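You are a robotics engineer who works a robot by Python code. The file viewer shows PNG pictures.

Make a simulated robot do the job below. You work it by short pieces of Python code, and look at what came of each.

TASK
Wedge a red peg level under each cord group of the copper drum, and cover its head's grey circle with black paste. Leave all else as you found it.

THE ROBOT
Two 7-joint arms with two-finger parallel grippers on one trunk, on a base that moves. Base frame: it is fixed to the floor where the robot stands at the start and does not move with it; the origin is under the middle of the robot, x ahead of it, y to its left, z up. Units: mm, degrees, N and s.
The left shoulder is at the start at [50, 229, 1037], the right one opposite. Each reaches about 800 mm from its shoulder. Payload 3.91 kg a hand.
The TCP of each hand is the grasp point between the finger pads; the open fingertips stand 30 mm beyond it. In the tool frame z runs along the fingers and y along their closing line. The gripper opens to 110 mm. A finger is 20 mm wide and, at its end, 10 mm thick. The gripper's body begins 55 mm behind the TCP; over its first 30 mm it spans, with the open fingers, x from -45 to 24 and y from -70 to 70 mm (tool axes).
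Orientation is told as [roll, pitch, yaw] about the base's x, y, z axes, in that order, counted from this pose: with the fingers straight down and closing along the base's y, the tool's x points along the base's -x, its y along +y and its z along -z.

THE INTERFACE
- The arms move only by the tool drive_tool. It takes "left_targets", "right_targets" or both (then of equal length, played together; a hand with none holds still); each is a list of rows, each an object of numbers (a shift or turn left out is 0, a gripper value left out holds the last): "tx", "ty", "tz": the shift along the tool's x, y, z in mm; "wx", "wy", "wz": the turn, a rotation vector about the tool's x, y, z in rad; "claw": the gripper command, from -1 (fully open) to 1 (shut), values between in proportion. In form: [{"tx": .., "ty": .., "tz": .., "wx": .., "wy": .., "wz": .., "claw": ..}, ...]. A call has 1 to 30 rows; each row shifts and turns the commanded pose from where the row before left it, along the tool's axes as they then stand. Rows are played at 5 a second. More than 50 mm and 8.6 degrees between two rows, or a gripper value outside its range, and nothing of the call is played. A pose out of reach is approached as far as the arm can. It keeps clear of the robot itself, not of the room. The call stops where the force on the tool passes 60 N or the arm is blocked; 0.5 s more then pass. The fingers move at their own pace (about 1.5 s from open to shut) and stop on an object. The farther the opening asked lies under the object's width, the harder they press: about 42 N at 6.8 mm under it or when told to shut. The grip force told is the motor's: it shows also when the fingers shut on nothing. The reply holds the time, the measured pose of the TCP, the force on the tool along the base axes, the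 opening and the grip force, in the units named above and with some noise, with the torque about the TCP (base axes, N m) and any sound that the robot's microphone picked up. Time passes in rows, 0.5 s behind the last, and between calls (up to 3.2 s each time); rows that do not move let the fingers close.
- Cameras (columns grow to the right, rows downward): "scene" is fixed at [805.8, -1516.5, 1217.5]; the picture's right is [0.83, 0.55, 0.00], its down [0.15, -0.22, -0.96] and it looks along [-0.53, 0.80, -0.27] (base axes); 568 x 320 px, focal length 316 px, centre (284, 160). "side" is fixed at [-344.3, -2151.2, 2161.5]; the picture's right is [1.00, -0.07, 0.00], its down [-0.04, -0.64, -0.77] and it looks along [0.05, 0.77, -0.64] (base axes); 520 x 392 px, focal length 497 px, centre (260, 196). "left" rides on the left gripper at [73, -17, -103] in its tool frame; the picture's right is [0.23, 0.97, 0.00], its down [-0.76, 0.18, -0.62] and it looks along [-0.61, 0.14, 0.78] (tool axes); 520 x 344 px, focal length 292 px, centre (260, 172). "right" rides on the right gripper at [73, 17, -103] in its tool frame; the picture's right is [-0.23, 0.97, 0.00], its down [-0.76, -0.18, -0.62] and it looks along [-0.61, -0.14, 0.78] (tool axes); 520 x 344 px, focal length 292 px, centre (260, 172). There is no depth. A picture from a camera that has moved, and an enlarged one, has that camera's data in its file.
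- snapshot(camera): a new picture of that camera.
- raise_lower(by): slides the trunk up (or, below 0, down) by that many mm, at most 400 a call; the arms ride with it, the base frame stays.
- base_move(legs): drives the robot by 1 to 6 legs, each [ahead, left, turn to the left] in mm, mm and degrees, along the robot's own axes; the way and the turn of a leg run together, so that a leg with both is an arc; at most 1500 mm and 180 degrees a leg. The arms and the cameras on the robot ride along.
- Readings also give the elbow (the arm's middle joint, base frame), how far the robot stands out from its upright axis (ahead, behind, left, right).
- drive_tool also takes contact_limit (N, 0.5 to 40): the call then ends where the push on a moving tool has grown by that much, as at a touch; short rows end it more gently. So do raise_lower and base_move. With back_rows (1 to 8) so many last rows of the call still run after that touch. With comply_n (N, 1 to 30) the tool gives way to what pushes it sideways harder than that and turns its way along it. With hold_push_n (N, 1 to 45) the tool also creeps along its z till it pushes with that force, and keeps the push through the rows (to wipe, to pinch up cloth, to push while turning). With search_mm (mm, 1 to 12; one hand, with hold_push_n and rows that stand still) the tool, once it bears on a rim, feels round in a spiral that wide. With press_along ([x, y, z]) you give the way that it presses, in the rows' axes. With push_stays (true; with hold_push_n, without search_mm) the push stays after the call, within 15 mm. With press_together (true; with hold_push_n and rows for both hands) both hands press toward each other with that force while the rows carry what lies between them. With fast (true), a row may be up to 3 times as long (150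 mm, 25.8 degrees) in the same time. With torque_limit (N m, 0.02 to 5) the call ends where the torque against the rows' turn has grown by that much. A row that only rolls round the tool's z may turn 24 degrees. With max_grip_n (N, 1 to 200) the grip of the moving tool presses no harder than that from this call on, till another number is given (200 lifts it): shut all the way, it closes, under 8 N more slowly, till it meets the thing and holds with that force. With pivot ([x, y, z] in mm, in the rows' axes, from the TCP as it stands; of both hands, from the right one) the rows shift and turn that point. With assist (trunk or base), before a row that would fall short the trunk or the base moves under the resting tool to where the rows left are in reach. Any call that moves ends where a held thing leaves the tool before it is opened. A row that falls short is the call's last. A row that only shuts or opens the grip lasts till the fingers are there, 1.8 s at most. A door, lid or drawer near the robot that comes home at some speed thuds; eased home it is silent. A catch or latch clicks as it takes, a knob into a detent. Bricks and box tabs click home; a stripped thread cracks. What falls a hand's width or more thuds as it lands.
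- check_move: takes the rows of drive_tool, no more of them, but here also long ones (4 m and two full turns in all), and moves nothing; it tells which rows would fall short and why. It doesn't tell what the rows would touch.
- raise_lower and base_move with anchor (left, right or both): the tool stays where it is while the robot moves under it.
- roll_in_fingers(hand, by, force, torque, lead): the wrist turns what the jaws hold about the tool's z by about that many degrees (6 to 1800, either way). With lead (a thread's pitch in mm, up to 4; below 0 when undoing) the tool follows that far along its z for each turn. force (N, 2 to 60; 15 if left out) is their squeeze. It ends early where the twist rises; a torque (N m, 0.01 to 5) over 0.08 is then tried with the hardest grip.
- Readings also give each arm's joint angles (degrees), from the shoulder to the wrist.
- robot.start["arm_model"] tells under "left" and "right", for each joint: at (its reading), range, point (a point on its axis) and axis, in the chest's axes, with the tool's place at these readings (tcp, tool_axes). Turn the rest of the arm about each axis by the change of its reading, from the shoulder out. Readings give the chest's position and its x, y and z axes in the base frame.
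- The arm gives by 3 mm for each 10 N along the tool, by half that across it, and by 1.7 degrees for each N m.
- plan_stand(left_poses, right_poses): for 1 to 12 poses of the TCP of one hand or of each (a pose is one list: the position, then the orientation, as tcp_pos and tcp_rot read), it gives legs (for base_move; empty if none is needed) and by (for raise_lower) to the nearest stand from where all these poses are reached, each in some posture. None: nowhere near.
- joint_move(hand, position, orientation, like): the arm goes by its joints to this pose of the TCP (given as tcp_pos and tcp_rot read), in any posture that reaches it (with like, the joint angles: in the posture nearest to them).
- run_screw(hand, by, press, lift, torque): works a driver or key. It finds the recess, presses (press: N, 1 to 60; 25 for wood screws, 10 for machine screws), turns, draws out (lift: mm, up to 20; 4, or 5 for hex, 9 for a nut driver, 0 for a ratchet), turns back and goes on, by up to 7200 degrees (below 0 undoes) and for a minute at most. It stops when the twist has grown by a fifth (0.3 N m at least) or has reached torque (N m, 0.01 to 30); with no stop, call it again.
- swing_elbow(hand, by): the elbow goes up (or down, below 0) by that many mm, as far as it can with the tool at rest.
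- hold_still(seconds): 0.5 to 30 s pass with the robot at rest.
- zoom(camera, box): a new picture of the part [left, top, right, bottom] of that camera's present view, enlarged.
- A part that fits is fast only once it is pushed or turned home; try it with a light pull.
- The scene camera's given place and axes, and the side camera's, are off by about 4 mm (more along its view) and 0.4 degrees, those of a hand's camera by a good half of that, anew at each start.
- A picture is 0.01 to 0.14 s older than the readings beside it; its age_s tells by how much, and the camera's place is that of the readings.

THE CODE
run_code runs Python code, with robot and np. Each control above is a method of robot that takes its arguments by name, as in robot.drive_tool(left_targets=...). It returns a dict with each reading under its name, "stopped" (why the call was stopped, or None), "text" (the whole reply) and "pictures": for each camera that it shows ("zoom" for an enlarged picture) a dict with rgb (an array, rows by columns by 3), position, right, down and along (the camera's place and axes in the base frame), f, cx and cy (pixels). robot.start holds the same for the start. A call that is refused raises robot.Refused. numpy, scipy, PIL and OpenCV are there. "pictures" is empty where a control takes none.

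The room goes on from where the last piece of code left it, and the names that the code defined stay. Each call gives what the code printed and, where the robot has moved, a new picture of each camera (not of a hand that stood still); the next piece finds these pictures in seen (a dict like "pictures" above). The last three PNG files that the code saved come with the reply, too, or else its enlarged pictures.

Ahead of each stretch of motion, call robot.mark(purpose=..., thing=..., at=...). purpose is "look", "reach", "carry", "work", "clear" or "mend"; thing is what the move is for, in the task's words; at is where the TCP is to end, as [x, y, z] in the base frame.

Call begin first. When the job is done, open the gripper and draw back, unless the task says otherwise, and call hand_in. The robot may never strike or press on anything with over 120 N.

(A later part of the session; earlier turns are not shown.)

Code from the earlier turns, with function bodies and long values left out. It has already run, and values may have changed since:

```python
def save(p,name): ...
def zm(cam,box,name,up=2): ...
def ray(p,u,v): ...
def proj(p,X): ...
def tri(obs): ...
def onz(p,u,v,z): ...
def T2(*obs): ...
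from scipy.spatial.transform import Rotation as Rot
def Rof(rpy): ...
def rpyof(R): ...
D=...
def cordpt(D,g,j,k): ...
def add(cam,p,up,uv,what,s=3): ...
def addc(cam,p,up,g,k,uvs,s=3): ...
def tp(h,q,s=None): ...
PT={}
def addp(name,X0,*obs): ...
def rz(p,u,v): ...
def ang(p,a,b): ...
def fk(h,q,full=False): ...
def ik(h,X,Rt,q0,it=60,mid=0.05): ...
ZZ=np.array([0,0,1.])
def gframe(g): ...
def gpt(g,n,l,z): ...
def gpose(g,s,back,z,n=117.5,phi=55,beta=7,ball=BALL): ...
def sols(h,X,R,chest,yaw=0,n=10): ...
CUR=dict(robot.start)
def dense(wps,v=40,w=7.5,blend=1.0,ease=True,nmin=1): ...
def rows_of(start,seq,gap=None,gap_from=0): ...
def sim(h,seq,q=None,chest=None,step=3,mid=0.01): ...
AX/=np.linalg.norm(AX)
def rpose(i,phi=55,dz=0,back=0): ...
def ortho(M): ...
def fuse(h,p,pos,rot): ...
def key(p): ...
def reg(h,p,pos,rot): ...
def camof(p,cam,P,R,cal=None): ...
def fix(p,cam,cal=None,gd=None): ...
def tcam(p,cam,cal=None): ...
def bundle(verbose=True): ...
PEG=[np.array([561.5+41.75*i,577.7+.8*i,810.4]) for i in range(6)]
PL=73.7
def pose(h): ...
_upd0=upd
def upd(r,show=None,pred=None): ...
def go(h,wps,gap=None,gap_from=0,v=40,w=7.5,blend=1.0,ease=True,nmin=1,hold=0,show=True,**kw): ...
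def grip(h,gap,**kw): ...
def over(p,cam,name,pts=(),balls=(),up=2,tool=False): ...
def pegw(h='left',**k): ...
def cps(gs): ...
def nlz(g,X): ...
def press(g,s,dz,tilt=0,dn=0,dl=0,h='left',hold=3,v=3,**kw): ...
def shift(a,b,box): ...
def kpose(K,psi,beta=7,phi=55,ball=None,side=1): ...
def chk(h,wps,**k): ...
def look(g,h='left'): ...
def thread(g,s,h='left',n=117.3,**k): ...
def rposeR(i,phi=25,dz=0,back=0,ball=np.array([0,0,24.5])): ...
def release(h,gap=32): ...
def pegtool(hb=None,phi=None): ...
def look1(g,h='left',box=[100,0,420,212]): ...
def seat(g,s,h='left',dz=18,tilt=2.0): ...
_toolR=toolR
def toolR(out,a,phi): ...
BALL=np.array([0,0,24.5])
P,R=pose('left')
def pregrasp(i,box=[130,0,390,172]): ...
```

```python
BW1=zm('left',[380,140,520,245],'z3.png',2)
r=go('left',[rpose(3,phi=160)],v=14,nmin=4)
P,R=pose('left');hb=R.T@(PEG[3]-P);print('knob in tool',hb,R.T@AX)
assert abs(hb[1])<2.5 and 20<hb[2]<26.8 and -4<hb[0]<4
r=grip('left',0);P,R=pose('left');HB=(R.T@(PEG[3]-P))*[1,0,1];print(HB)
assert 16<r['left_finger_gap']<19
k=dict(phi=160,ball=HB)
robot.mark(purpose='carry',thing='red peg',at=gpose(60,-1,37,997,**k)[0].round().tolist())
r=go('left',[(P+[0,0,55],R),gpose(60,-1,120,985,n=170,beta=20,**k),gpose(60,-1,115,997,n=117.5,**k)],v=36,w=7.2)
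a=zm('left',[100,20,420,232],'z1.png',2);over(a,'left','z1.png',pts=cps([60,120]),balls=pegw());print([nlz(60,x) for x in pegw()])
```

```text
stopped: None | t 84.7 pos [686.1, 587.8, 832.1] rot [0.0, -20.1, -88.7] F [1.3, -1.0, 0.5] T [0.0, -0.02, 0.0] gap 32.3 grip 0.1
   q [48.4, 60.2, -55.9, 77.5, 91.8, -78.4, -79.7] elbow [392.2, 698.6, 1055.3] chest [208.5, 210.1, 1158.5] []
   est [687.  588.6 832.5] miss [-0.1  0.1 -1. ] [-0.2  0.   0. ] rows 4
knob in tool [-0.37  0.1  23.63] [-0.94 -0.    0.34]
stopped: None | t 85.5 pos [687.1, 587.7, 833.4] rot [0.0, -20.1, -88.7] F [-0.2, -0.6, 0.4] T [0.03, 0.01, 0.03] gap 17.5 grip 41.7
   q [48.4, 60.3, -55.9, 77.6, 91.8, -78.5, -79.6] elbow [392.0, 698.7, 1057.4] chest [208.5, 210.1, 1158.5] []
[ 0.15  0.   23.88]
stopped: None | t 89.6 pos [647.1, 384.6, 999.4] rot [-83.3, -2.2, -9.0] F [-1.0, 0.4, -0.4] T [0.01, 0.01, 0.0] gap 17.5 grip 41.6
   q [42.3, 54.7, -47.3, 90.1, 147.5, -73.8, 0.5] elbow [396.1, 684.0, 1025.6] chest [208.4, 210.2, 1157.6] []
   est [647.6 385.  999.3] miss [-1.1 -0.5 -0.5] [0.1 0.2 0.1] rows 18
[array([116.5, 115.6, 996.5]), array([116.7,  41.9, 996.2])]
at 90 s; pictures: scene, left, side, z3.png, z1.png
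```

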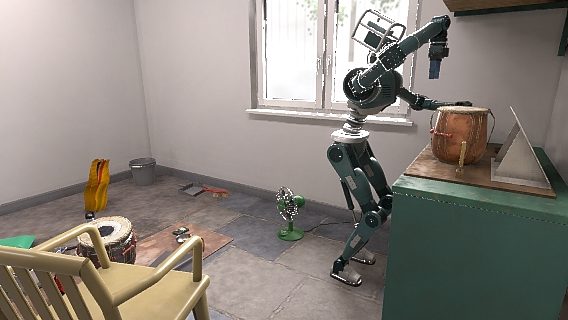

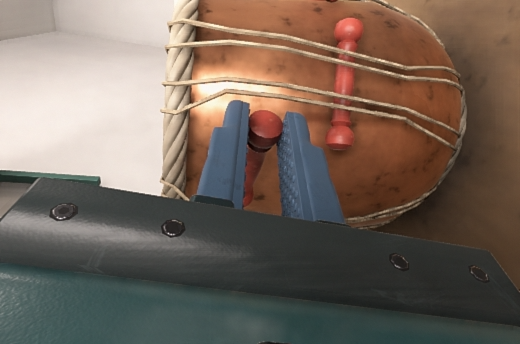

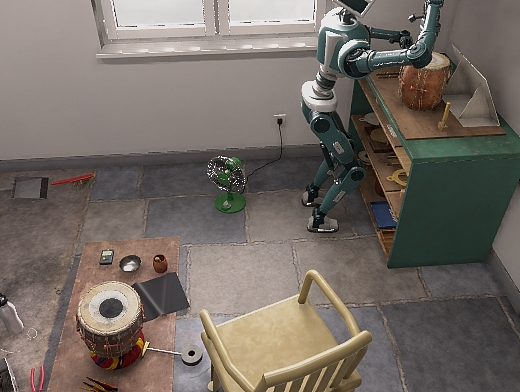

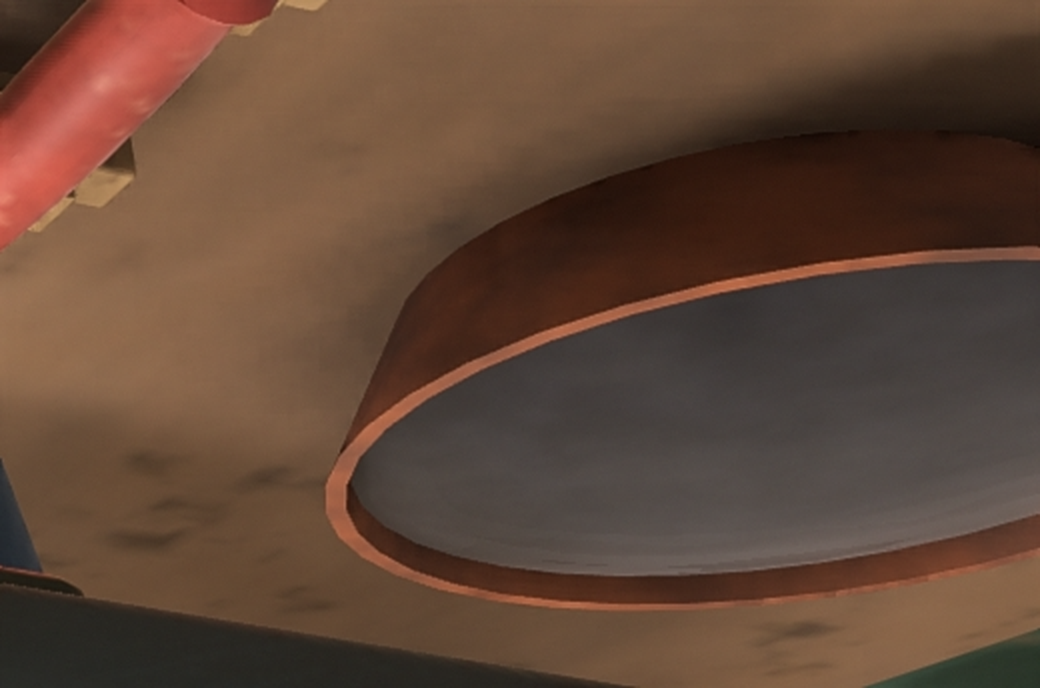

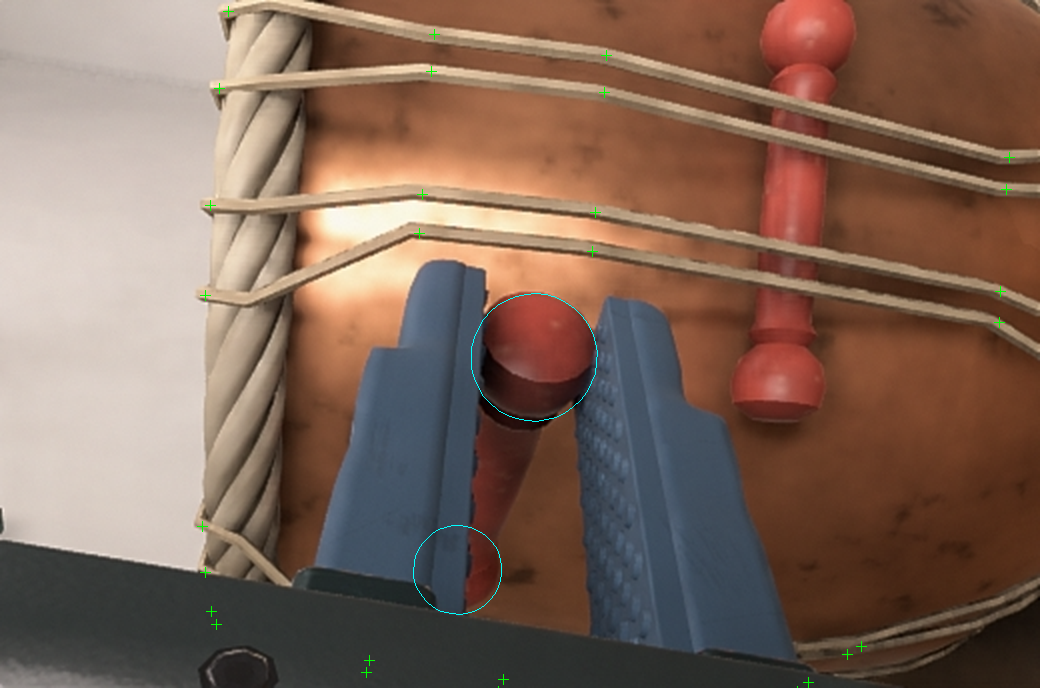

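```python
r=thread(60,-1,n=117.6,phi=160);K1=look1(60,box=[100,20,420,232])
zc_=np.mean([x[2] for x in pegw()]);lc=np.mean([nlz(60,x)[1] for x in pegw()])
if r['stopped'] and 930<zc_<939 and abs(lc)<3:
    r=seat(60,-1,dz=16,tilt=1.6);a=zm('left',[100,20,420,232],'z2.png',2);over(a,'left','z2.png',pts=cps([60]),balls=pegw());K2=a
```

```text
stopped: stopped in row 26 (left hand): the force on the tool changed by as much as was asked; the commanded pose now lies on the row's line, as far along as the tool got | t 96.1 pos [717.4, 348.5, 937.4] rot [-83.6, -2.5, -9.1] F [0.2, 0.4, 0.7] T [-0.05, -0.08, 0.03] gap 17.5 grip 41.6
   q [48.0, 37.0, -51.1, 65.2, 140.8, -80.2, -6.4] elbow [457.5, 610.5, 996.2] chest [209.2, 210.3, 1158.3] []
   est [717.3 348.3 937.1] miss [-0.1  0.1 12.4] [-0.1 -0.1 -0. ] rows 26
[array([118. ,  37. , 934.4]), array([118. , -36.7, 934.6])]
stopped: None | t 97.4 pos [716.9, 349.6, 934.4] rot [-84.7, -2.7, -9.4] F [-2.4, 2.1, 19.9] T [-0.75, -0.43, 0.0] gap 17.6 grip 42.3
   q [47.9, 35.7, -50.8, 62.7, 141.3, -81.9, -7.8] elbow [458.4, 609.6, 992.2] chest [207.6, 208.5, 1157.8] []
   est [717.5 348.9 933.8] miss [ 0.   0.4 11.4] [-2.1 -1.4 -0.4] rows 6
['left_mean force: [-2.74, 1.5, 20.25]'] [array([118.5,  37.2, 931.6]), array([117.9, -36.5, 932.6])]
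stopped: None | t 98.5 pos [717.2, 348.3, 935.7] rot [-83.1, -1.9, -9.5] F [0.1, 0.6, 1.1] T [-0.05, -0.09, 0.02] gap 17.6 grip 42.3
   q [48.2, 36.5, -50.9, 64.4, 140.1, -81.0, -5.9] elbow [459.8, 608.9, 994.2] chest [208.9, 208.7, 1157.8] []
   est [717.7 348.2 935.5] miss [  1.6  -1.4 -11.8] [2.4 1.5 0. ] rows 5
['left_mean force: [0.37, -0.22, 0.95]'] [array([118.1,  36.7, 932.7]), array([117.5, -37. , 932.1])]
at 99 s; pictures: scene, left, side, z1.png, z2.png
```

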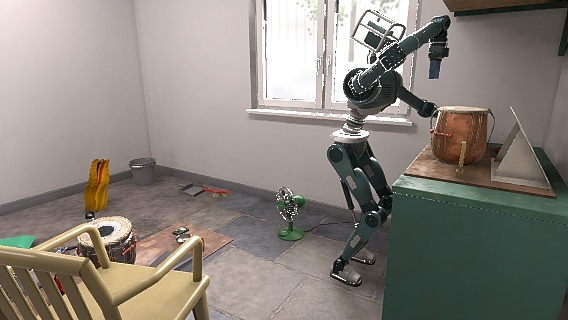

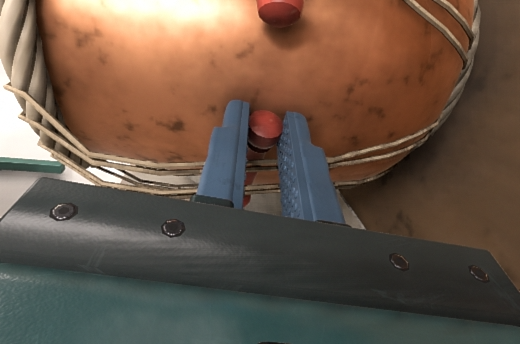

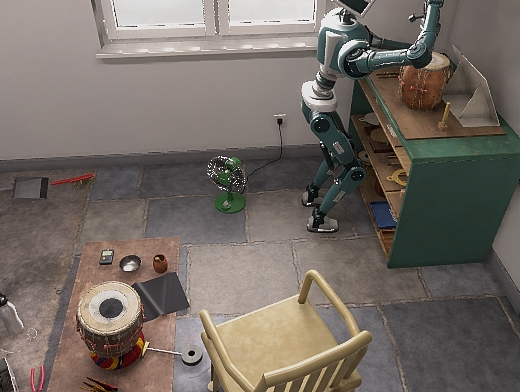

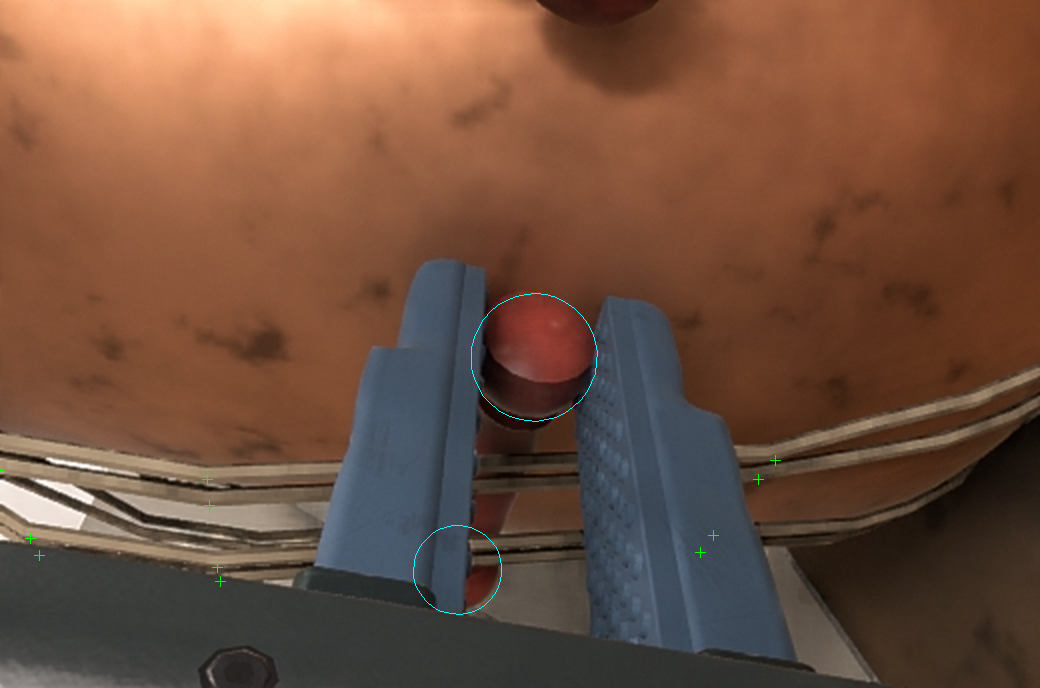

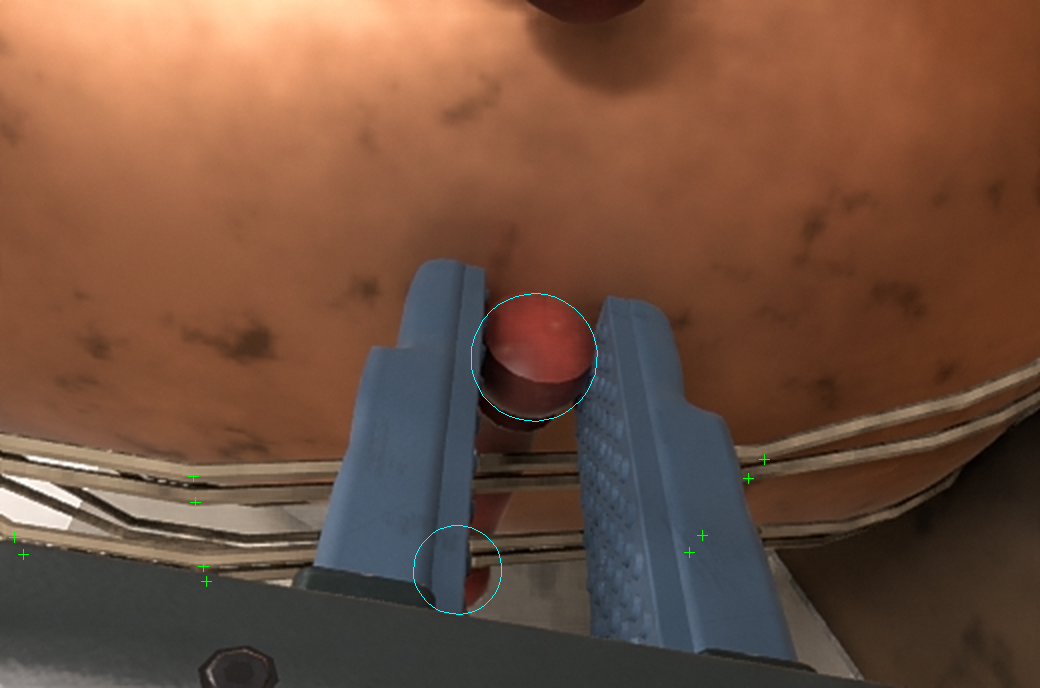

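```python
r=press(60,-1,2.3,0,hold=2)
if r['left_mean force'][2]<-1:
    r=release('left');K3=zm('left',[100,20,420,232],'z1.png',2)
def boxpts(x,y,z,s=7):
    g=[np.linspace(a,b,max(2,int(np.ceil((b-a)/s))+1)) for a,b in(x,y,z)]
    G=np.array(np.meshgrid(*g,indexing='ij'));m=np.ones(G.shape[1:],bool);m[1:-1,1:-1,1:-1]=False
    return G[:,m].T
def cyl(r,z0,z1): return np.array([[r*np.cos(t),r*np.sin(t),z] for t in np.linspace(0,6.28,20) for z in np.linspace(z0,z1,7)])
def handpts(h,gap):
    s=-1 if h=='left' else 1;g=gap/2
    return {'finger':np.vstack([boxpts((-10,10),(g,g+10),(0,30),5),boxpts((-10,10),(-g-10,-g),(0,30),5),boxpts((-12,12),(g,g+15),(-55,0)),boxpts((-12,12),(-g-15,-g),(-55,0))]),
     'body':np.vstack([boxpts((-24,24),(-68,68),(-100,-55),10),boxpts((-45,-24),(-35,35),(-95,-55),10),cyl(38,-135,-100)]),
     'wrist':cyl(45,-235,-135),'cam':np.vstack([boxpts((66,102),(s*19-16,s*19+16),(-135,-98),10),boxpts((33,70),(s*13-8,s*13+8),(-140,-118),10)])}
def segd(X,a,b):
    t=np.clip((X-a)@(b-a)/((b-a)@(b-a)),0,1);return np.linalg.norm(X-a-t[:,None]*(b-a),axis=1)
from scipy.spatial import cKDTree
def tripts(a,b,c,n=45): return np.array([np.array(a)+(np.array(b)-a)*i/n+(np.array(c)-a)*j/n for i in range(n+1) for j in range(n+1-i)])
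cn,cf,cb=PT['cardn'],PT['cardf'],PT['cardb']
CARD=cKDTree(np.vstack([tripts(cn,cf,cb,90),tripts(cb+cf-cn,cf,cb,60),tripts([851,36,794],[909,36,998],[1020,39,794]),tripts([846,287,794],[904,288,998],[1015,290,794])]))
SPAT=True
def scene_d(X):
    rr=np.hypot(X[:,0]-D['cx'],X[:,1]-D['cy']);z=X[:,2]
    Rz=np.interp(z,[790,820,860,890,1029,1030,1052],[84,103,116,117,101.4,110,110])
    o={'shell':np.where(z>1052,np.hypot(np.maximum(rr-110,0),z-1052),rr-Rz),'table':np.where(X[:,0]>495,z-790,999),'wall':865-X[:,1],'card':CARD.query(X)[0]-2}
    o['cord']=np.min([segd(X,cordpt(D,g,j,a),cordpt(D,g,j,b)) for g in range(0,360,60) for j in range(4) for a,b in((0,2),(2,3),(3,4))],0)-1.8
    o['peg']=np.min([segd(X,gpt(g,118.3,-37,933),gpt(g,118.3,37,933)) for g in DONE],0)-9.5
    if SPAT: o['spat']=segd(X,np.array([729,-54,790.]),np.array([728,-54,932.]))-11
    o['shelf']=np.where(X[:,0]>490,1550-z,999)
    return o
DONE=[180,-120,120,60]
def clear(h,seq,gap=18):
    hp=handpts(h,gap);best={}
    for i,(P,R) in enumerate(seq):
        for k,X in hp.items():
            for o,dd in scene_d(X@R.T+P).items():
                m=dd.min()
                if m<best.get((k,o),(30,))[0]: best[(k,o)]=(round(float(m),1),i)
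    print('clear',h,len(seq),best)
BALL=np.array([-2,0,24.5]);HBR=np.array([3,0,24.5])
k=dict(phi=110,ball=HBR)
clear('right',dense([gpose(-60,1,115,997,**k),gpose(-60,1,37,997,**k),gpose(-60,1,37,930,n=118.3,**k)],v=15,blend=0))
k0=dict(phi=90.01,ball=np.array([4,0,24.5]))
clear('left',dense([gpose(0,-1,115,997,**k0),gpose(0,-1,37,997,**k0),gpose(0,-1,37,930,n=118.3,**k0)],v=15,blend=0))
def hvec(a): return np.array([np.cos(np.radians(a)),np.sin(np.radians(a)),0])
KL=np.array([650,225,1138.]);aR=hvec(60);KR=KL-PL*aR
HL=kpose(KL,-120,beta=0,phi=55,ball=BALL)
def hr(back,K=None): 
    p,Rr=kpose(KR if K is None else K,60,beta=0,phi=110,ball=HBR);return p-back*Rr[:,2],Rr
P,R=pose('left')
wl=[(P-45*R[:,2],R),rpose(4,dz=75),rpose(4),rpose(4,dz=55),kpose([700,440,1070],-105,beta=35,ball=BALL),kpose([672,345,1138],-115,beta=10,ball=BALL),HL]
sl=dense([pose('left')]+wl);sim('left',sl,step=5);clear('left',sl[2:]);chk('left',wl)
wr=[hr(35),hr(0),kpose([610,45,1120],38,beta=3,phi=110,ball=HBR),gpose(-60,1,122,1020,n=135,**k),gpose(-60,1,115,997,**k),gpose(-60,1,37,997,**k),gpose(-60,1,37,930,**k)]
sr=dense([pose('right')]+wr);sim('right',sr,step=3);clear('right',sr);chk('right',wr)
```

```text
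stopped: None | t 99.2 pos [717.3, 349.0, 937.0] rot [-82.9, -1.9, -9.6] F [0.0, -0.4, -3.6] T [0.11, -0.01, 0.04] gap 17.5 grip 42.2
   q [48.3, 36.7, -51.0, 64.7, 139.9, -80.9, -5.4] elbow [459.7, 609.6, 993.7] chest [209.1, 208.8, 1157.9] []
   est [717.4 348.5 937.2] miss [-0.3  0.3 -0.7] [ 0.2  0.1 -0.1] rows 3
['left_mean force: [0.17, -0.28, -3.4]'] [array([118.2,  37.1, 934.2]), array([117.5, -36.6, 933.4])]
stopped: None | t 100.2 pos [717.3, 349.7, 936.1] rot [-83.3, -2.1, -9.6] F [-0.2, 0.9, -1.1] T [-0.02, 0.0, 0.0] gap 32.3 grip 0.1
   q [48.1, 36.6, -50.8, 64.7, 140.1, -80.9, -5.9] elbow [459.4, 610.6, 993.6] chest [208.9, 208.7, 1157.9] []
clear right 12 {('finger', 'cord'): (7.5, 6), ('finger', 'shell'): (2.4, 11), ('finger', 'peg'): (22.8, 11)}
clear left 12 {('finger', 'cord'): (11.6, 6), ('finger', 'shell'): (4.0, 11), ('body', 'cord'): (12.9, 11), ('body', 'peg'): (22.0, 11), ('finger', 'peg'): (9.3, 11), ('cam', 'peg'): (29.1, 10)}
0 [720. 368. 938.] [ 47.  37. -47.  63. 138. -84.  -4.] err 0.0 marg 26 elbow [456. 612. 993.] wrist [750. 554. 961.]
5 [726. 460. 929.] [ 43.  43. -36.  61. 130. -88.  25.] err 0.0 marg 27 elbow [429. 641. 997.] wrist [729. 645. 973.]
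10 [727. 537. 914.] [ 44.  48. -34.  56. 121. -91.  57.] err 0.0 marg 24 elbow [ 421.  661. 1014.] wrist [717. 708. 994.]
15 [729. 598. 870.] [ 52.  45. -38.  37. 110. -99.  73.] err 0.0 marg 16 elbow [ 448.  648. 1030.] wrist [725. 754. 978.]
20 [717. 555. 945.] [ 40.  53. -27.  67. 115. -90.  77.] err 0.0 marg 25 elbow [ 397.  681. 1022.] wrist [ 695.  716. 1044.]
25 [ 693.  465. 1069.] [ 33.  53. -12.  96. 119. -76.  67.] err 0.0 marg 39 elbow [ 378.  684. 1010.] wrist [ 649.  638. 1133.]
30 [ 660.  329. 1138.] [ 35.  36. -12. 110. 112. -66.  55.] err 0.0 marg 34 elbow [421. 616. 962.] wrist [ 632.  516. 1151.]
33 [ 646.  249. 1138.] [ 37.  26. -20. 113. 105. -60.  52.] err 0.0 marg 31 elbow [441. 570. 944.] wrist [ 629.  439. 1138.]
clear left 32 {('body', 'shell'): (18.0, 31), ('body', 'cord'): (16.9, 31)}
check: every row is in reach
0 [ 577.   15. 1216.] [ 119.   48.  -78.  105.  -59.  111. -113.] err 0.0 marg 4 elbow [ 452. -237. 1268.] wrist [ 576.    0. 1405.]
3 [ 584.   37. 1196.] [ 110.   57.  -73.  111.  -56.   92. -114.] err 0.0 marg 23 elbow [ 432. -269. 1225.] wrist [ 575.  -46. 1367.]
6 [ 592.   59. 1176.] [  95.   66.  -67.  117.  -53.   71. -119.] err 0.0 marg 27 elbow [ 404. -294. 1179.] wrist [ 574.  -81. 1304.]
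9 [ 599.   81. 1157.] [  75.   71.  -60.  122.  -45.   47. -133.] err 0.0 marg 22 elbow [ 377. -307. 1138.] wrist [ 573.  -95. 1223.]
12 [ 607.  108. 1139.] [  52.   66.  -48.  125.  -37.   31. -150.] err 0.0 marg 19 elbow [ 376. -298. 1083.] wrist [ 571.  -79. 1148.]
15 [ 605.   56. 1121.] [  21.   77.  -23.  133.  -35.   19. -157.] err 0.0 marg 11 elbow [ 305. -320. 1090.] wrist [ 523. -115. 1124.]
18 [ 630.   14. 1045.] [  -6.   66.   -5.  128.  -51.   18. -159.] err 0.0 marg 13 elbow [ 266. -303. 1030.] wrist [ 516. -138. 1051.]
21 [685.  51. 989.] [  10.   51.  -23.  117.  -73.   19. -151.] err 0.0 marg 21 elbow [ 313. -258.  965.] wrist [565. -97. 997.]
24 [705.  63. 931.] [   7.   37.  -19.  106.  -75.   28. -163.] err 0.0 marg 9 elbow [ 309. -200.  910.] wrist [585. -84. 939.]
clear right 25 {('finger', 'shell'): (1.6, 24), ('finger', 'cord'): (7.5, 24), ('finger', 'peg'): (22.0, 24)}
check: every row is in reach
at 100 s; pictures: scene, left, side, z1.png
```

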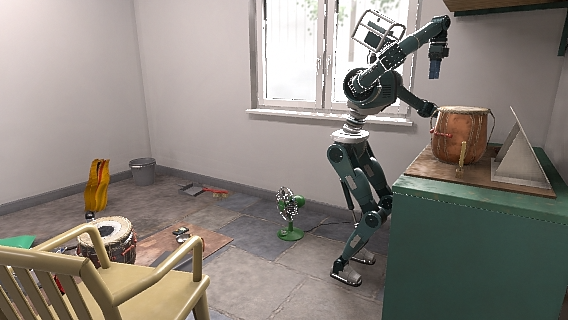

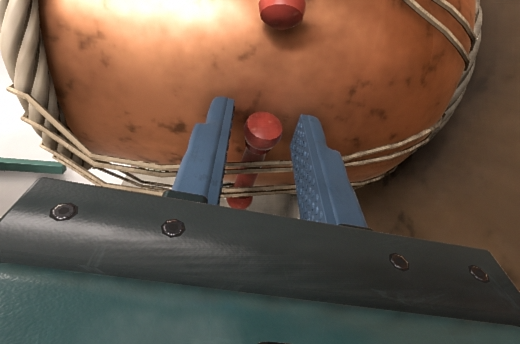

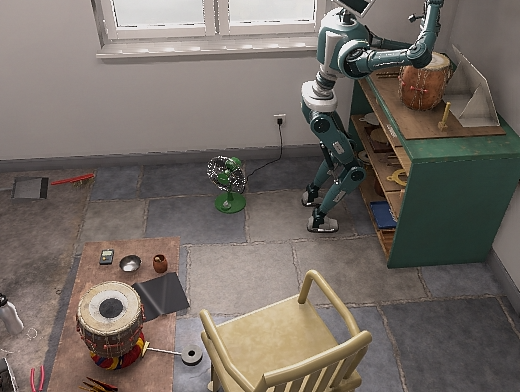

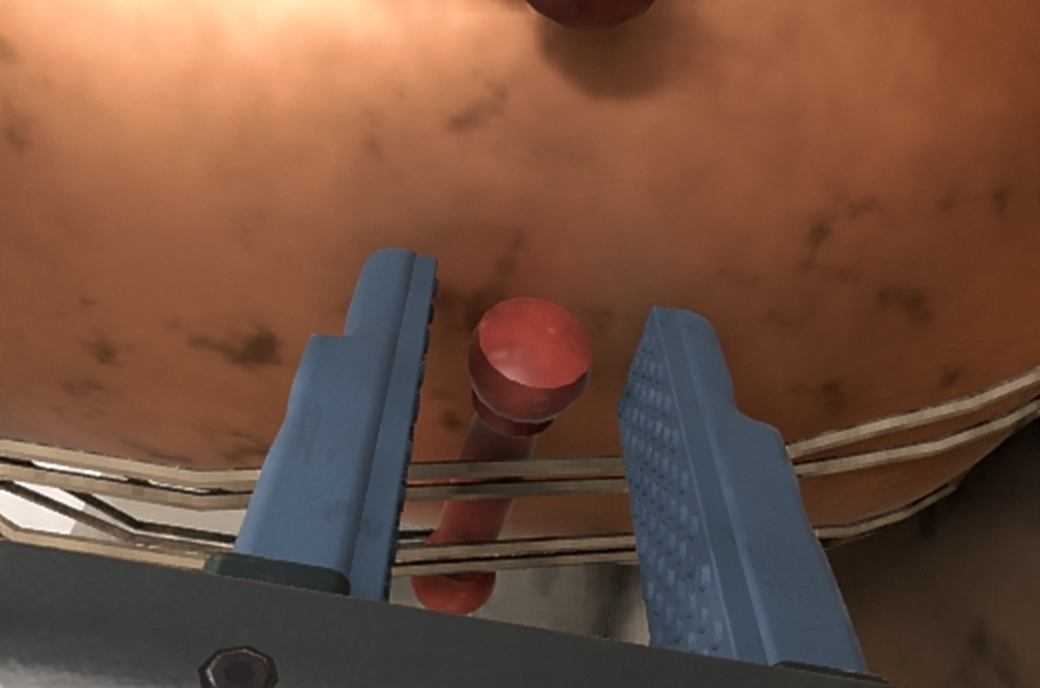

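```python
for phi in (75,80,85):
    HBR=np.array([-4,0,24.5]);k=dict(phi=phi,ball=HBR)
    clear('right',dense([gpose(-60,1,115,997,**k),gpose(-60,1,37,997,**k),gpose(-60,1,37,930,n=118.3,**k)],v=15,blend=0))
k=dict(phi=80,ball=HBR)
def hr(back,K=None): 
    p,Rr=kpose(KR if K is None else K,60,beta=25,phi=80,ball=HBR);return p-back*Rr[:,2],Rr
wr=[hr(35),hr(0),kpose([610,45,1120],38,beta=15,phi=80,ball=HBR),gpose(-60,1,122,1020,n=135,**k),gpose(-60,1,115,997,**k),gpose(-60,1,37,997,**k),gpose(-60,1,37,920,**k)]
sr=dense([pose('right')]+wr);sim('right',sr,step=3);clear('right',sr);chk('right',wr)
def rpose(i,phi=55,dz=0,back=0,beta=90):
    b=np.radians(beta);R=toolR(np.sin(b)*ZZ+np.cos(b)*np.cross(AX,ZZ),AX,phi);return PEG[i]+dz*ZZ-back*AX-R@BALL,R
BALL=np.array([0,0,24.5]);P,R=pose('left');kl=dict(phi=25,ball=BALL)
wl=[(P-45*R[:,2],R),rpose(5,25,dz=75,beta=85),rpose(5,25,beta=85),rpose(5,25,dz=55,beta=85),kpose([720,470,1060],-100,beta=80,**kl),kpose([685,350,1138],-112,beta=70,**kl),kpose(KL,-120,beta=65,**kl)]
sl=dense([pose('left')]+wl);sim('left',sl,step=4);clear('left',sl[2:]);chk('left',wl)
```

```text
clear right 12 {('finger', 'cord'): (8.2, 10), ('finger', 'shell'): (3.3, 11), ('body', 'cord'): (21.3, 9), ('finger', 'peg'): (20.4, 11), ('cam', 'spat'): (19.9, 11), ('body', 'peg'): (29.3, 11)}
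clear right 12 {('finger', 'cord'): (9.3, 11), ('finger', 'shell'): (3.5, 11), ('body', 'cord'): (15.9, 9), ('body', 'peg'): (23.9, 11), ('finger', 'peg'): (17.1, 11), ('cam', 'spat'): (28.9, 11)}
clear right 12 {('finger', 'cord'): (10.4, 6), ('finger', 'shell'): (3.7, 11), ('body', 'cord'): (9.8, 8), ('finger', 'peg'): (13.2, 11), ('body', 'peg'): (18.0, 10)}
0 [ 576.   13. 1218.] [ 120.   46.  -80.  103.  -57.  114. -110.] err 0.0 marg 1 elbow [ 457. -229. 1275.] wrist [ 585.    9. 1408.]
3 [ 579.   24. 1208.] [117.  46. -84.  97. -47. 112. -96.] err 0.0 marg 3 elbow [ 464. -227. 1266.] wrist [ 628.   -7. 1389.]
6 [ 581.   36. 1199.] [113.  47. -85.  94. -38. 107. -82.] err 0.0 marg 8 elbow [ 467. -234. 1247.] wrist [ 658.  -31. 1359.]
9 [ 584.   48. 1190.] [107.  51. -83.  94. -31.  98. -68.] err 0.0 marg 17 elbow [ 461. -248. 1221.] wrist [ 672.  -58. 1320.]
12 [ 586.   60. 1180.] [100.  56. -81.  98. -25.  87. -54.] err 0.0 marg 28 elbow [ 445. -267. 1192.] wrist [ 667.  -82. 1277.]
15 [ 588.   72. 1171.] [ 92.  63. -78. 106. -22.  71. -42.] err 0.0 marg 38 elbow [ 420. -286. 1168.] wrist [ 644.  -98. 1235.]
18 [ 591.   83. 1161.] [ 85.  69. -76. 115. -19.  53. -30.] err 0.0 marg 29 elbow [ 389. -302. 1151.] wrist [ 608. -102. 1198.]
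21 [ 593.   95. 1152.] [ 80.  74. -76. 126. -20.  32. -17.] err 0.0 marg 18 elbow [ 363. -313. 1144.] wrist [ 565.  -92. 1171.]
24 [ 601.  113. 1142.] [ 85.  74. -85. 134. -31.  10.   5.] err 0.0 marg 10 elbow [ 363. -313. 1150.] wrist [ 531.  -63. 1155.]
27 [ 602.   50. 1120.] [ 62.  88. -69. 141. -48.  -2.  26.] err 0.2 marg 3 elbow [ 291. -329. 1149.] wrist [ 486. -100. 1129.]
30 [ 630.   16. 1039.] [ 42.  85. -68. 134. -77. -16.  48.] err 0.0 marg 10 elbow [ 297. -327. 1128.] wrist [ 490. -113. 1043.]
33 [686.  55. 985.] [ 41.  66. -69. 121. -65. -16.  30.] err 0.0 marg 23 elbow [ 357. -297. 1056.] wrist [543. -70. 989.]
36 [702.  65. 921.] [ 31.  57. -63. 110. -89. -15.  47.] err 0.0 marg 34 elbow [ 361. -271. 1006.] wrist [559. -60. 925.]
clear right 37 {('finger', 'shell'): (1.6, 36), ('finger', 'cord'): (9.3, 36), ('finger', 'peg'): (15.1, 36), ('body', 'cord'): (17.7, 35), ('body', 'peg'): (22.9, 36), ('cam', 'spat'): (28.8, 36)}
check: every row is in reach
0 [721. 368. 938.] [ 47.  37. -47.  63. 138. -84.  -4.] err 0.0 marg 26 elbow [456. 612. 993.] wrist [749. 554. 962.]
4 [735. 440. 934.] [ 43.  44. -38.  67. 128. -80.  19.] err 0.0 marg 35 elbow [ 427.  646. 1000.] wrist [727. 622. 990.]
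8 [747. 495. 924.] [ 44.  51. -38.  72. 115. -75.  49.] err 0.0 marg 40 elbow [ 412.  670. 1021.] wrist [ 712.  651. 1027.]
12 [759. 550. 915.] [ 52.  53. -44.  68. 101. -80.  76.] err 0.0 marg 35 elbow [ 424.  676. 1047.] wrist [ 724.  665. 1062.]
16 [768. 591. 874.] [ 58.  48. -51.  56.  90. -84.  89.] err 0.0 marg 31 elbow [ 451.  659. 1054.] wrist [ 751.  672. 1045.]
20 [754. 560. 942.] [ 62.  52. -50.  70.  92. -89.  98.] err 0.0 marg 26 elbow [ 441.  674. 1073.] wrist [ 738.  642. 1113.]
24 [ 719.  480. 1072.] [ 75.  53. -52.  87.  99. -97. 112.] err 0.0 marg 18 elbow [ 453.  677. 1117.] wrist [ 703.  565. 1241.]
28 [ 680.  355. 1152.] [ 86.  45. -56.  99. 104. -92. 121.] err 0.0 marg 23 elbow [ 490.  645. 1154.] wrist [ 656.  452. 1314.]
32 [ 647.  239. 1158.] [ 91.  33. -62. 104. 101. -83. 128.] err 0.0 marg 32 elbow [ 528.  592. 1173.] wrist [ 624.  345. 1314.]
clear left 31 {}
check: every row is in reach
at 100 s; pictures: scene, side
```

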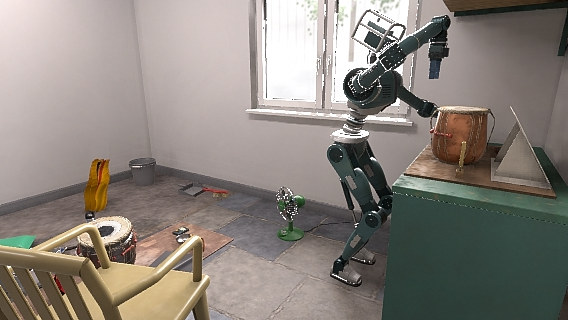

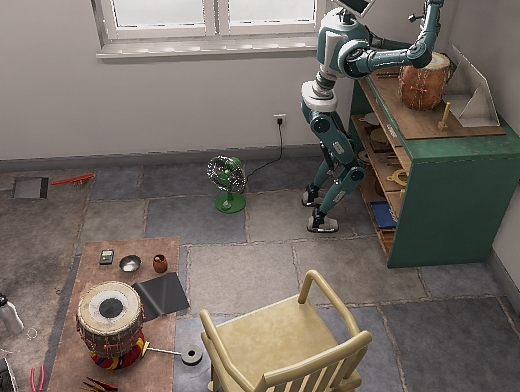

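```python
HBR=np.array([3.5,0,24.5]);kr=dict(phi=110,ball=HBR)
KL=np.array([665,205,1118.]);KR=KL-PL*aR
def hr(back,K=None): 
    p,Rr=kpose(KR if K is None else K,60,beta=7,**kr);return p-back*Rr[:,2],Rr
wr=[hr(35),hr(0),kpose([622,45,1110],38,beta=7,**kr),gpose(-60,1,122,1020,n=135,**kr),gpose(-60,1,115,997,**kr),gpose(-60,1,37,997,**kr),gpose(-60,1,37,915,**kr)]
clear('right',dense([pose('right')]+wr[:-2]),32)
assert chk('right',wr)
P,R=pose('left');PHI=25
robot.mark(purpose='reach',thing='red peg',at=rpose(5,25,beta=85)[0].round().tolist())
r=go('left',[(P-45*R[:,2],R),rpose(5,25,dz=75,beta=85),rpose(5,25,dz=25,beta=85)],v=38,w=7.2,blend=.8)
G1=pregrasp(5)
```

```text
clear right 21 {('finger', 'cord'): (26.7, 20)}
check: every row is in reach
stopped: None | t 104.5 pos [764.8, 592.2, 858.4] rot [-5.6, 24.8, 89.1] F [-0.1, 0.2, -0.1] T [0.01, -0.01, -0.03] gap 32.3 grip 0.0
   q [68.6, 51.7, -76.2, 55.8, 106.3, -74.4, 87.9] elbow [453.5, 669.0, 1084.8] chest [209.7, 209.3, 1156.7] []
   est [766.3 592.7 858.4] miss [-2.3  0.7  0.8] [ 0.2 -0.1  0.3] rows 19
at 104 s; pictures: scene, left, side, z1.png
```

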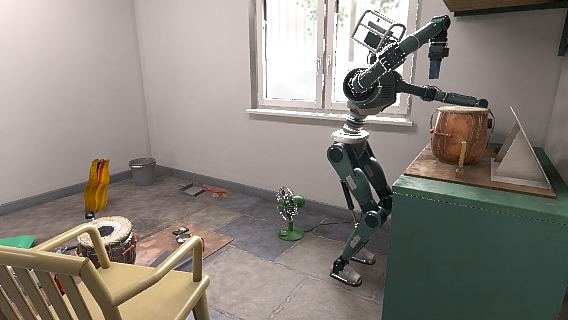

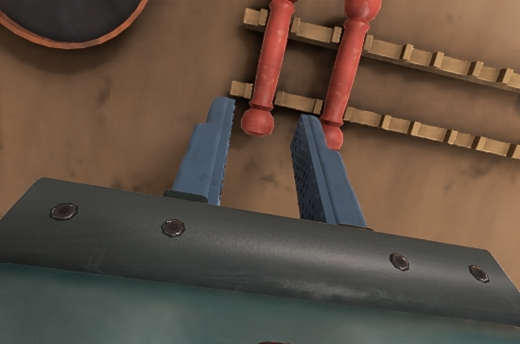

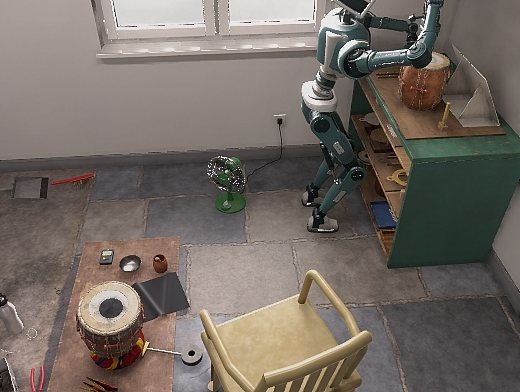

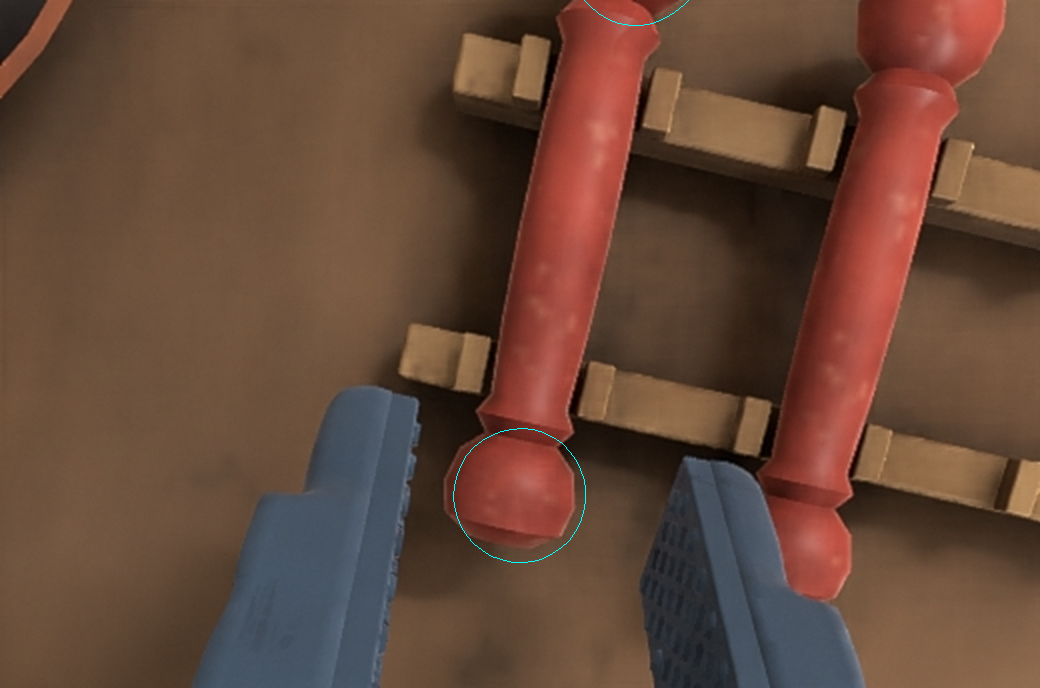

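```python
BW2=zm('left',[0,0,160,106],'z3.png',2)
PEG[5]=PEG[5]+[1.2,-.3,0];PEG[4]=PEG[4]+[.7,0,0]
r=go('left',[rpose(5,25,beta=85)],v=14,nmin=4)
P,R=pose('left');hb=R.T@(PEG[5]-P);print('knob in tool',hb,R.T@AX)
assert abs(hb[1])<2.5 and 20<hb[2]<26.8 and -4<hb[0]<4
r=grip('left',0);P,R=pose('left');HB=(R.T@(PEG[5]-P))*[1,0,1];print(HB)
assert 16<r['left_finger_gap']<19
def go2(wl,wr,gl=None,gr=None,v=38,w=7.2,blend=1.,check=True,**kw):
    s={'left':pose('left'),'right':pose('right')};W={'left':wl,'right':wr}
    N=max(len(dense([s[h]]+list(W[h]),v,w,blend)) for h in s)
    seq={h:dense([s[h]]+list(W[h]),v,w,blend,nmin=N) for h in s}
    rows={'left':rows_of(s['left'],seq['left'],gl),'right':rows_of(s['right'],seq['right'],gr)}
    if check:
        t=robot.check_move(left_targets=rows['left'][:30],right_targets=rows['right'][:30])['text'];print(t);assert t.startswith('every row')
    for i in range(0,N,30):
        r=robot.drive_tool(left_targets=rows['left'][i:i+30],right_targets=rows['right'][i:i+30],**kw);upd(r,'left');_upd0(r,'right')
        if r['stopped']: break
    for h in s: print(h,'miss',(pose(h)[0]-seq[h][-1][0]).round(1),np.degrees(Rot.from_matrix(pose(h)[1]@seq[h][-1][1].T).as_rotvec()).round(1),N)
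    return r
kl=dict(phi=25,ball=HB)
wl=[(P+[0,0,55],R),kpose([722,470,1050],-100,beta=80,**kl),kpose([692,360,1118],-112,beta=72,**kl),kpose(KL,-120,beta=68,**kl)]
print('peg clearance',min(min(v.min() for v in scene_d(np.array([p+Rr@x for x in pegtool()])).values()) for p,Rr in dense([pose('left')]+wl)[2:]))
robot.mark(purpose='carry',thing='red peg',at=wl[-1][0].round().tolist())
r=go2(wl,[hr(30)],gr=34)
a=zm('right',[130,0,390,172],'z1.png',2);over(a,'right','z1.png',balls=pegw('left'))
b=zm('scene',[410,70,504,123],'z2.png');over(b,'scene','z2.png',balls=pegw('left'))
c=zm('side',[375,25,461,90],'z3.png');over(c,'side','z3.png',balls=pegw('left'))
```

```text
stopped: None | t 105.6 pos [769.9, 589.8, 831.9] rot [-5.5, 24.8, 88.7] F [0.0, -0.5, 0.3] T [-0.01, -0.01, 0.0] gap 32.3 grip 0.0
   q [66.4, 48.5, -75.8, 50.6, 106.3, -73.1, 84.4] elbow [461.2, 659.5, 1074.3] chest [209.8, 209.3, 1156.7] []
   est [770.  591.  832.6] miss [ 0.2 -0.7  0.1] [ 0.1  0.  -0.2] rows 4
knob in tool [-0.61  0.16 24.27] [ 0.91 -0.    0.42]
stopped: None | t 106.4 pos [770.0, 589.8, 831.9] rot [-5.5, 24.8, 88.7] F [-0.6, 0.2, 0.3] T [0.02, 0.0, 0.01] gap 17.3 grip 41.8
   q [66.4, 48.5, -75.8, 50.6, 106.2, -73.1, 84.4] elbow [461.2, 659.5, 1074.3] chest [209.8, 209.3, 1156.7] []
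[-0.79  0.   24.19]
peg clearance 45.08726749791672
every row is in reach
stopped: None | t 110.3 pos [663.7, 220.1, 1139.9] rot [-23.8, 23.4, 50.2] F [1.7, 0.1, 0.0] T [0.02, -0.01, -0.04] gap 17.3 grip 42.0
   q [95.7, 30.2, -71.6, 97.9, 104.7, -78.0, 125.6] elbow [536.0, 577.1, 1192.6] chest [209.3, 209.2, 1158.3] []
stopped: None | t 110.3 pos [621.9, 86.3, 1120.6] rot [87.5, -6.7, -9.8] F [-0.1, 0.6, 0.5] T [0.05, 0.0, -0.02] gap 34.2 grip 0.0
   q [57.5, 69.9, -58.2, 120.0, -22.3, 34.1, -172.1] elbow [368.8, -306.4, 1103.9] chest [209.3, 209.2, 1158.3] []
left miss [1.5 2.1 1.3] [-0.1  0.4  0. ] 17
right miss [-0.4 -1.2  0.9] [-0.1 -0.2 -0. ] 17
at 110 s; pictures: scene, right, left, side, z1.png, z2.png, z3.png
```

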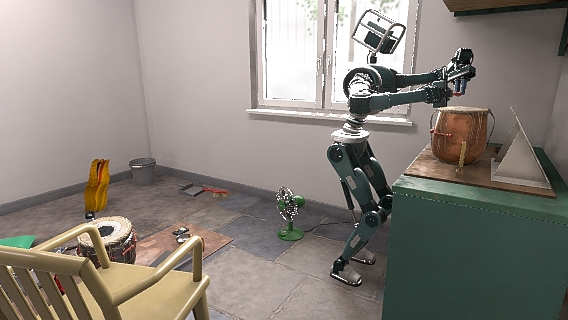

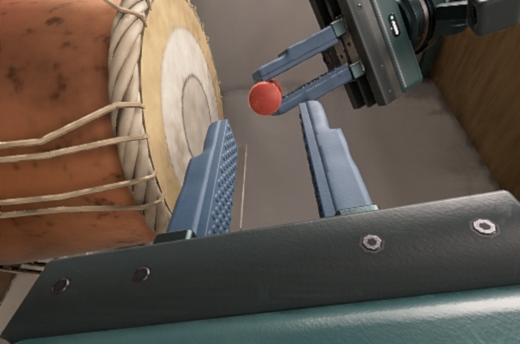

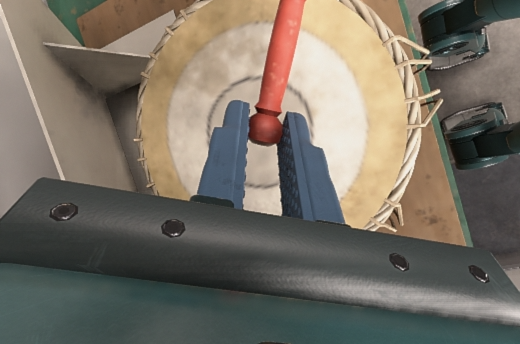

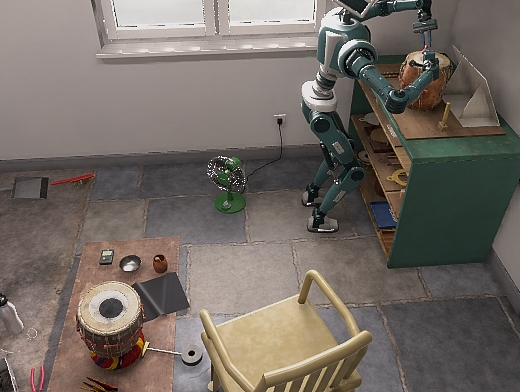

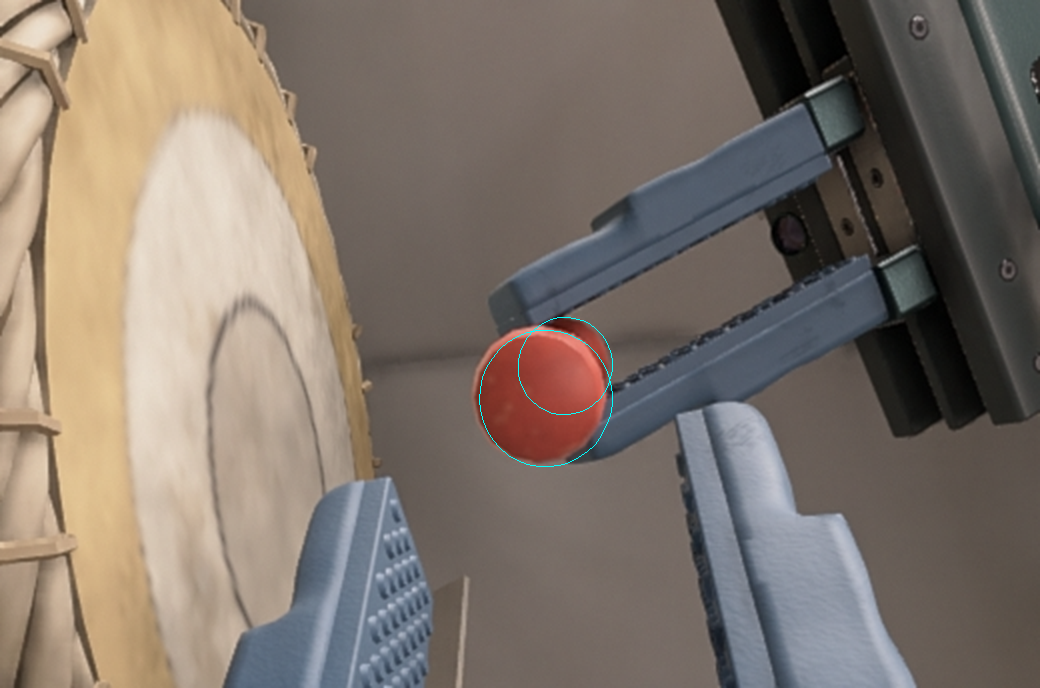

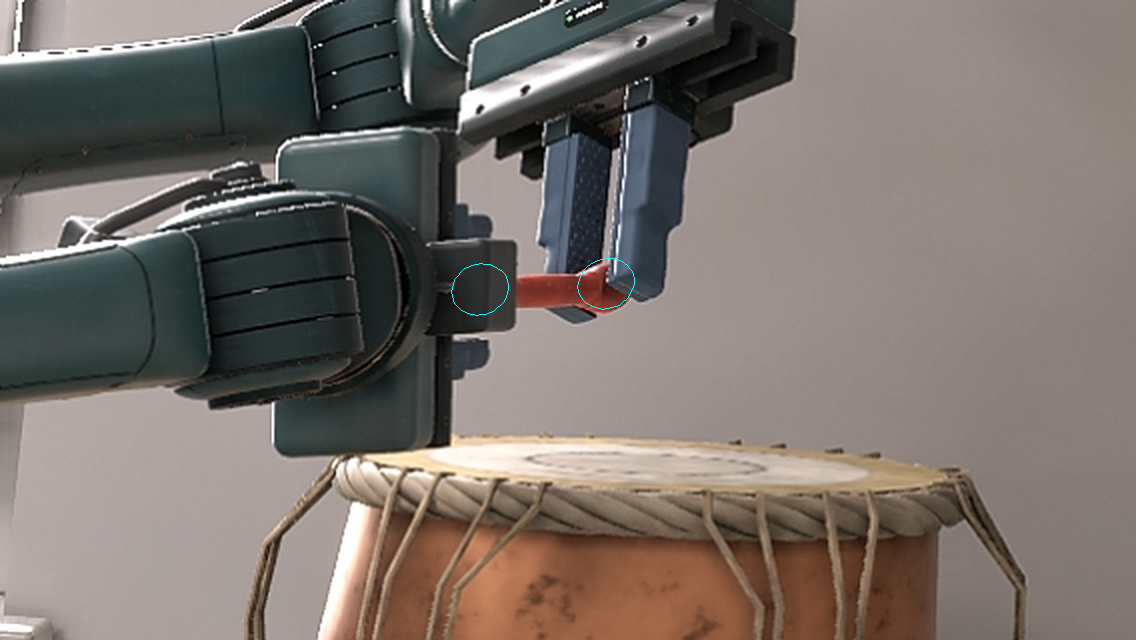

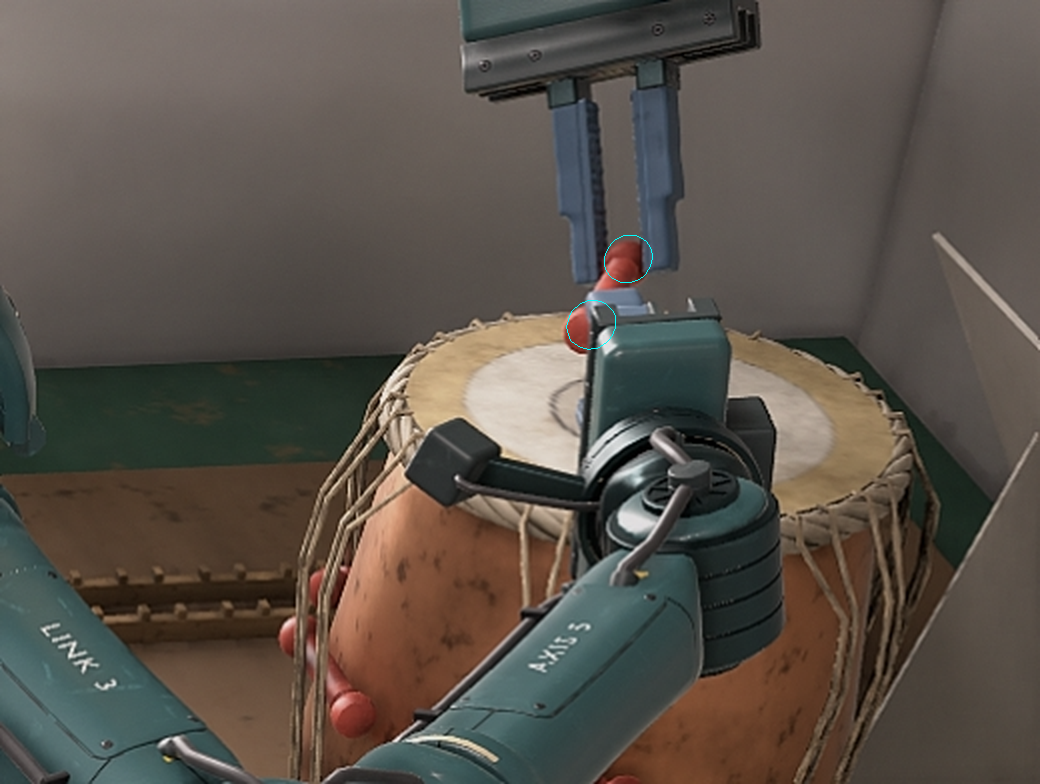

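```python
HD1=zm('left',[130,20,390,192],'z3.png',2)
def onray(p,cam,uv,X,up=2):
    o,d=ray(fix(p,cam),uv[0]/up,uv[1]/up);return o+d*((X-o)@d)
Kr=onray(a,'right',(540,394),pegw('left')[1]);Kl=onray(a,'right',(563,367),pegw('left')[0]);print(Kr,Kl,pegw('left'))
wr=[hr(0,Kr),kpose([622,45,1110],38,beta=7,**kr),gpose(-60,1,122,1020,n=135,**kr),gpose(-60,1,115,997,**kr),gpose(-60,1,37,997,**kr),gpose(-60,1,37,912,**kr)]
assert chk('right',wr)
robot.mark(purpose='reach',thing='red peg',at=wr[0][0].round().tolist())
r=go('right',wr[:1],v=14,nmin=4)
a=zm('right',[130,0,390,172],'z1.png',2);over(a,'right','z1.png',balls=pegtool(HBR,110),tool=True)
P,R=pose('right');print(R.T@(Kr-P),R.T@(Kl-Kr)/PL)
b=zm('scene',[410,70,504,123],'z2.png');over(b,'scene','z2.png',balls=[Kr,Kl])
```

```text
[ 628.83  143.65 1118.75] [ 666.38  207.03 1118.8 ] [array([ 666.37,  207.06, 1119.25]), array([ 629.54,  143.22, 1119.54])]
check: every row is in reach
stopped: None | t 111.5 pos [626.2, 119.2, 1119.6] rot [87.8, -6.5, -9.9] F [-0.7, 0.4, -0.7] T [-0.03, -0.01, 0.02] gap 34.2 grip 0.1
   q [56.1, 63.0, -56.3, 120.1, -32.8, 30.4, -163.2] elbow [392.7, -289.6, 1079.7] chest [209.4, 209.2, 1158.2] []
   est [ 627.3  118.5 1119.6] miss [-0.7 -0.4 -0.5] [ 0.3  0.1 -0. ] rows 4
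[ 2.88  0.39 25.03] [-0.35 -0.    0.94]
at 111 s; pictures: scene, right, side, z3.png, z1.png, z2.png
```

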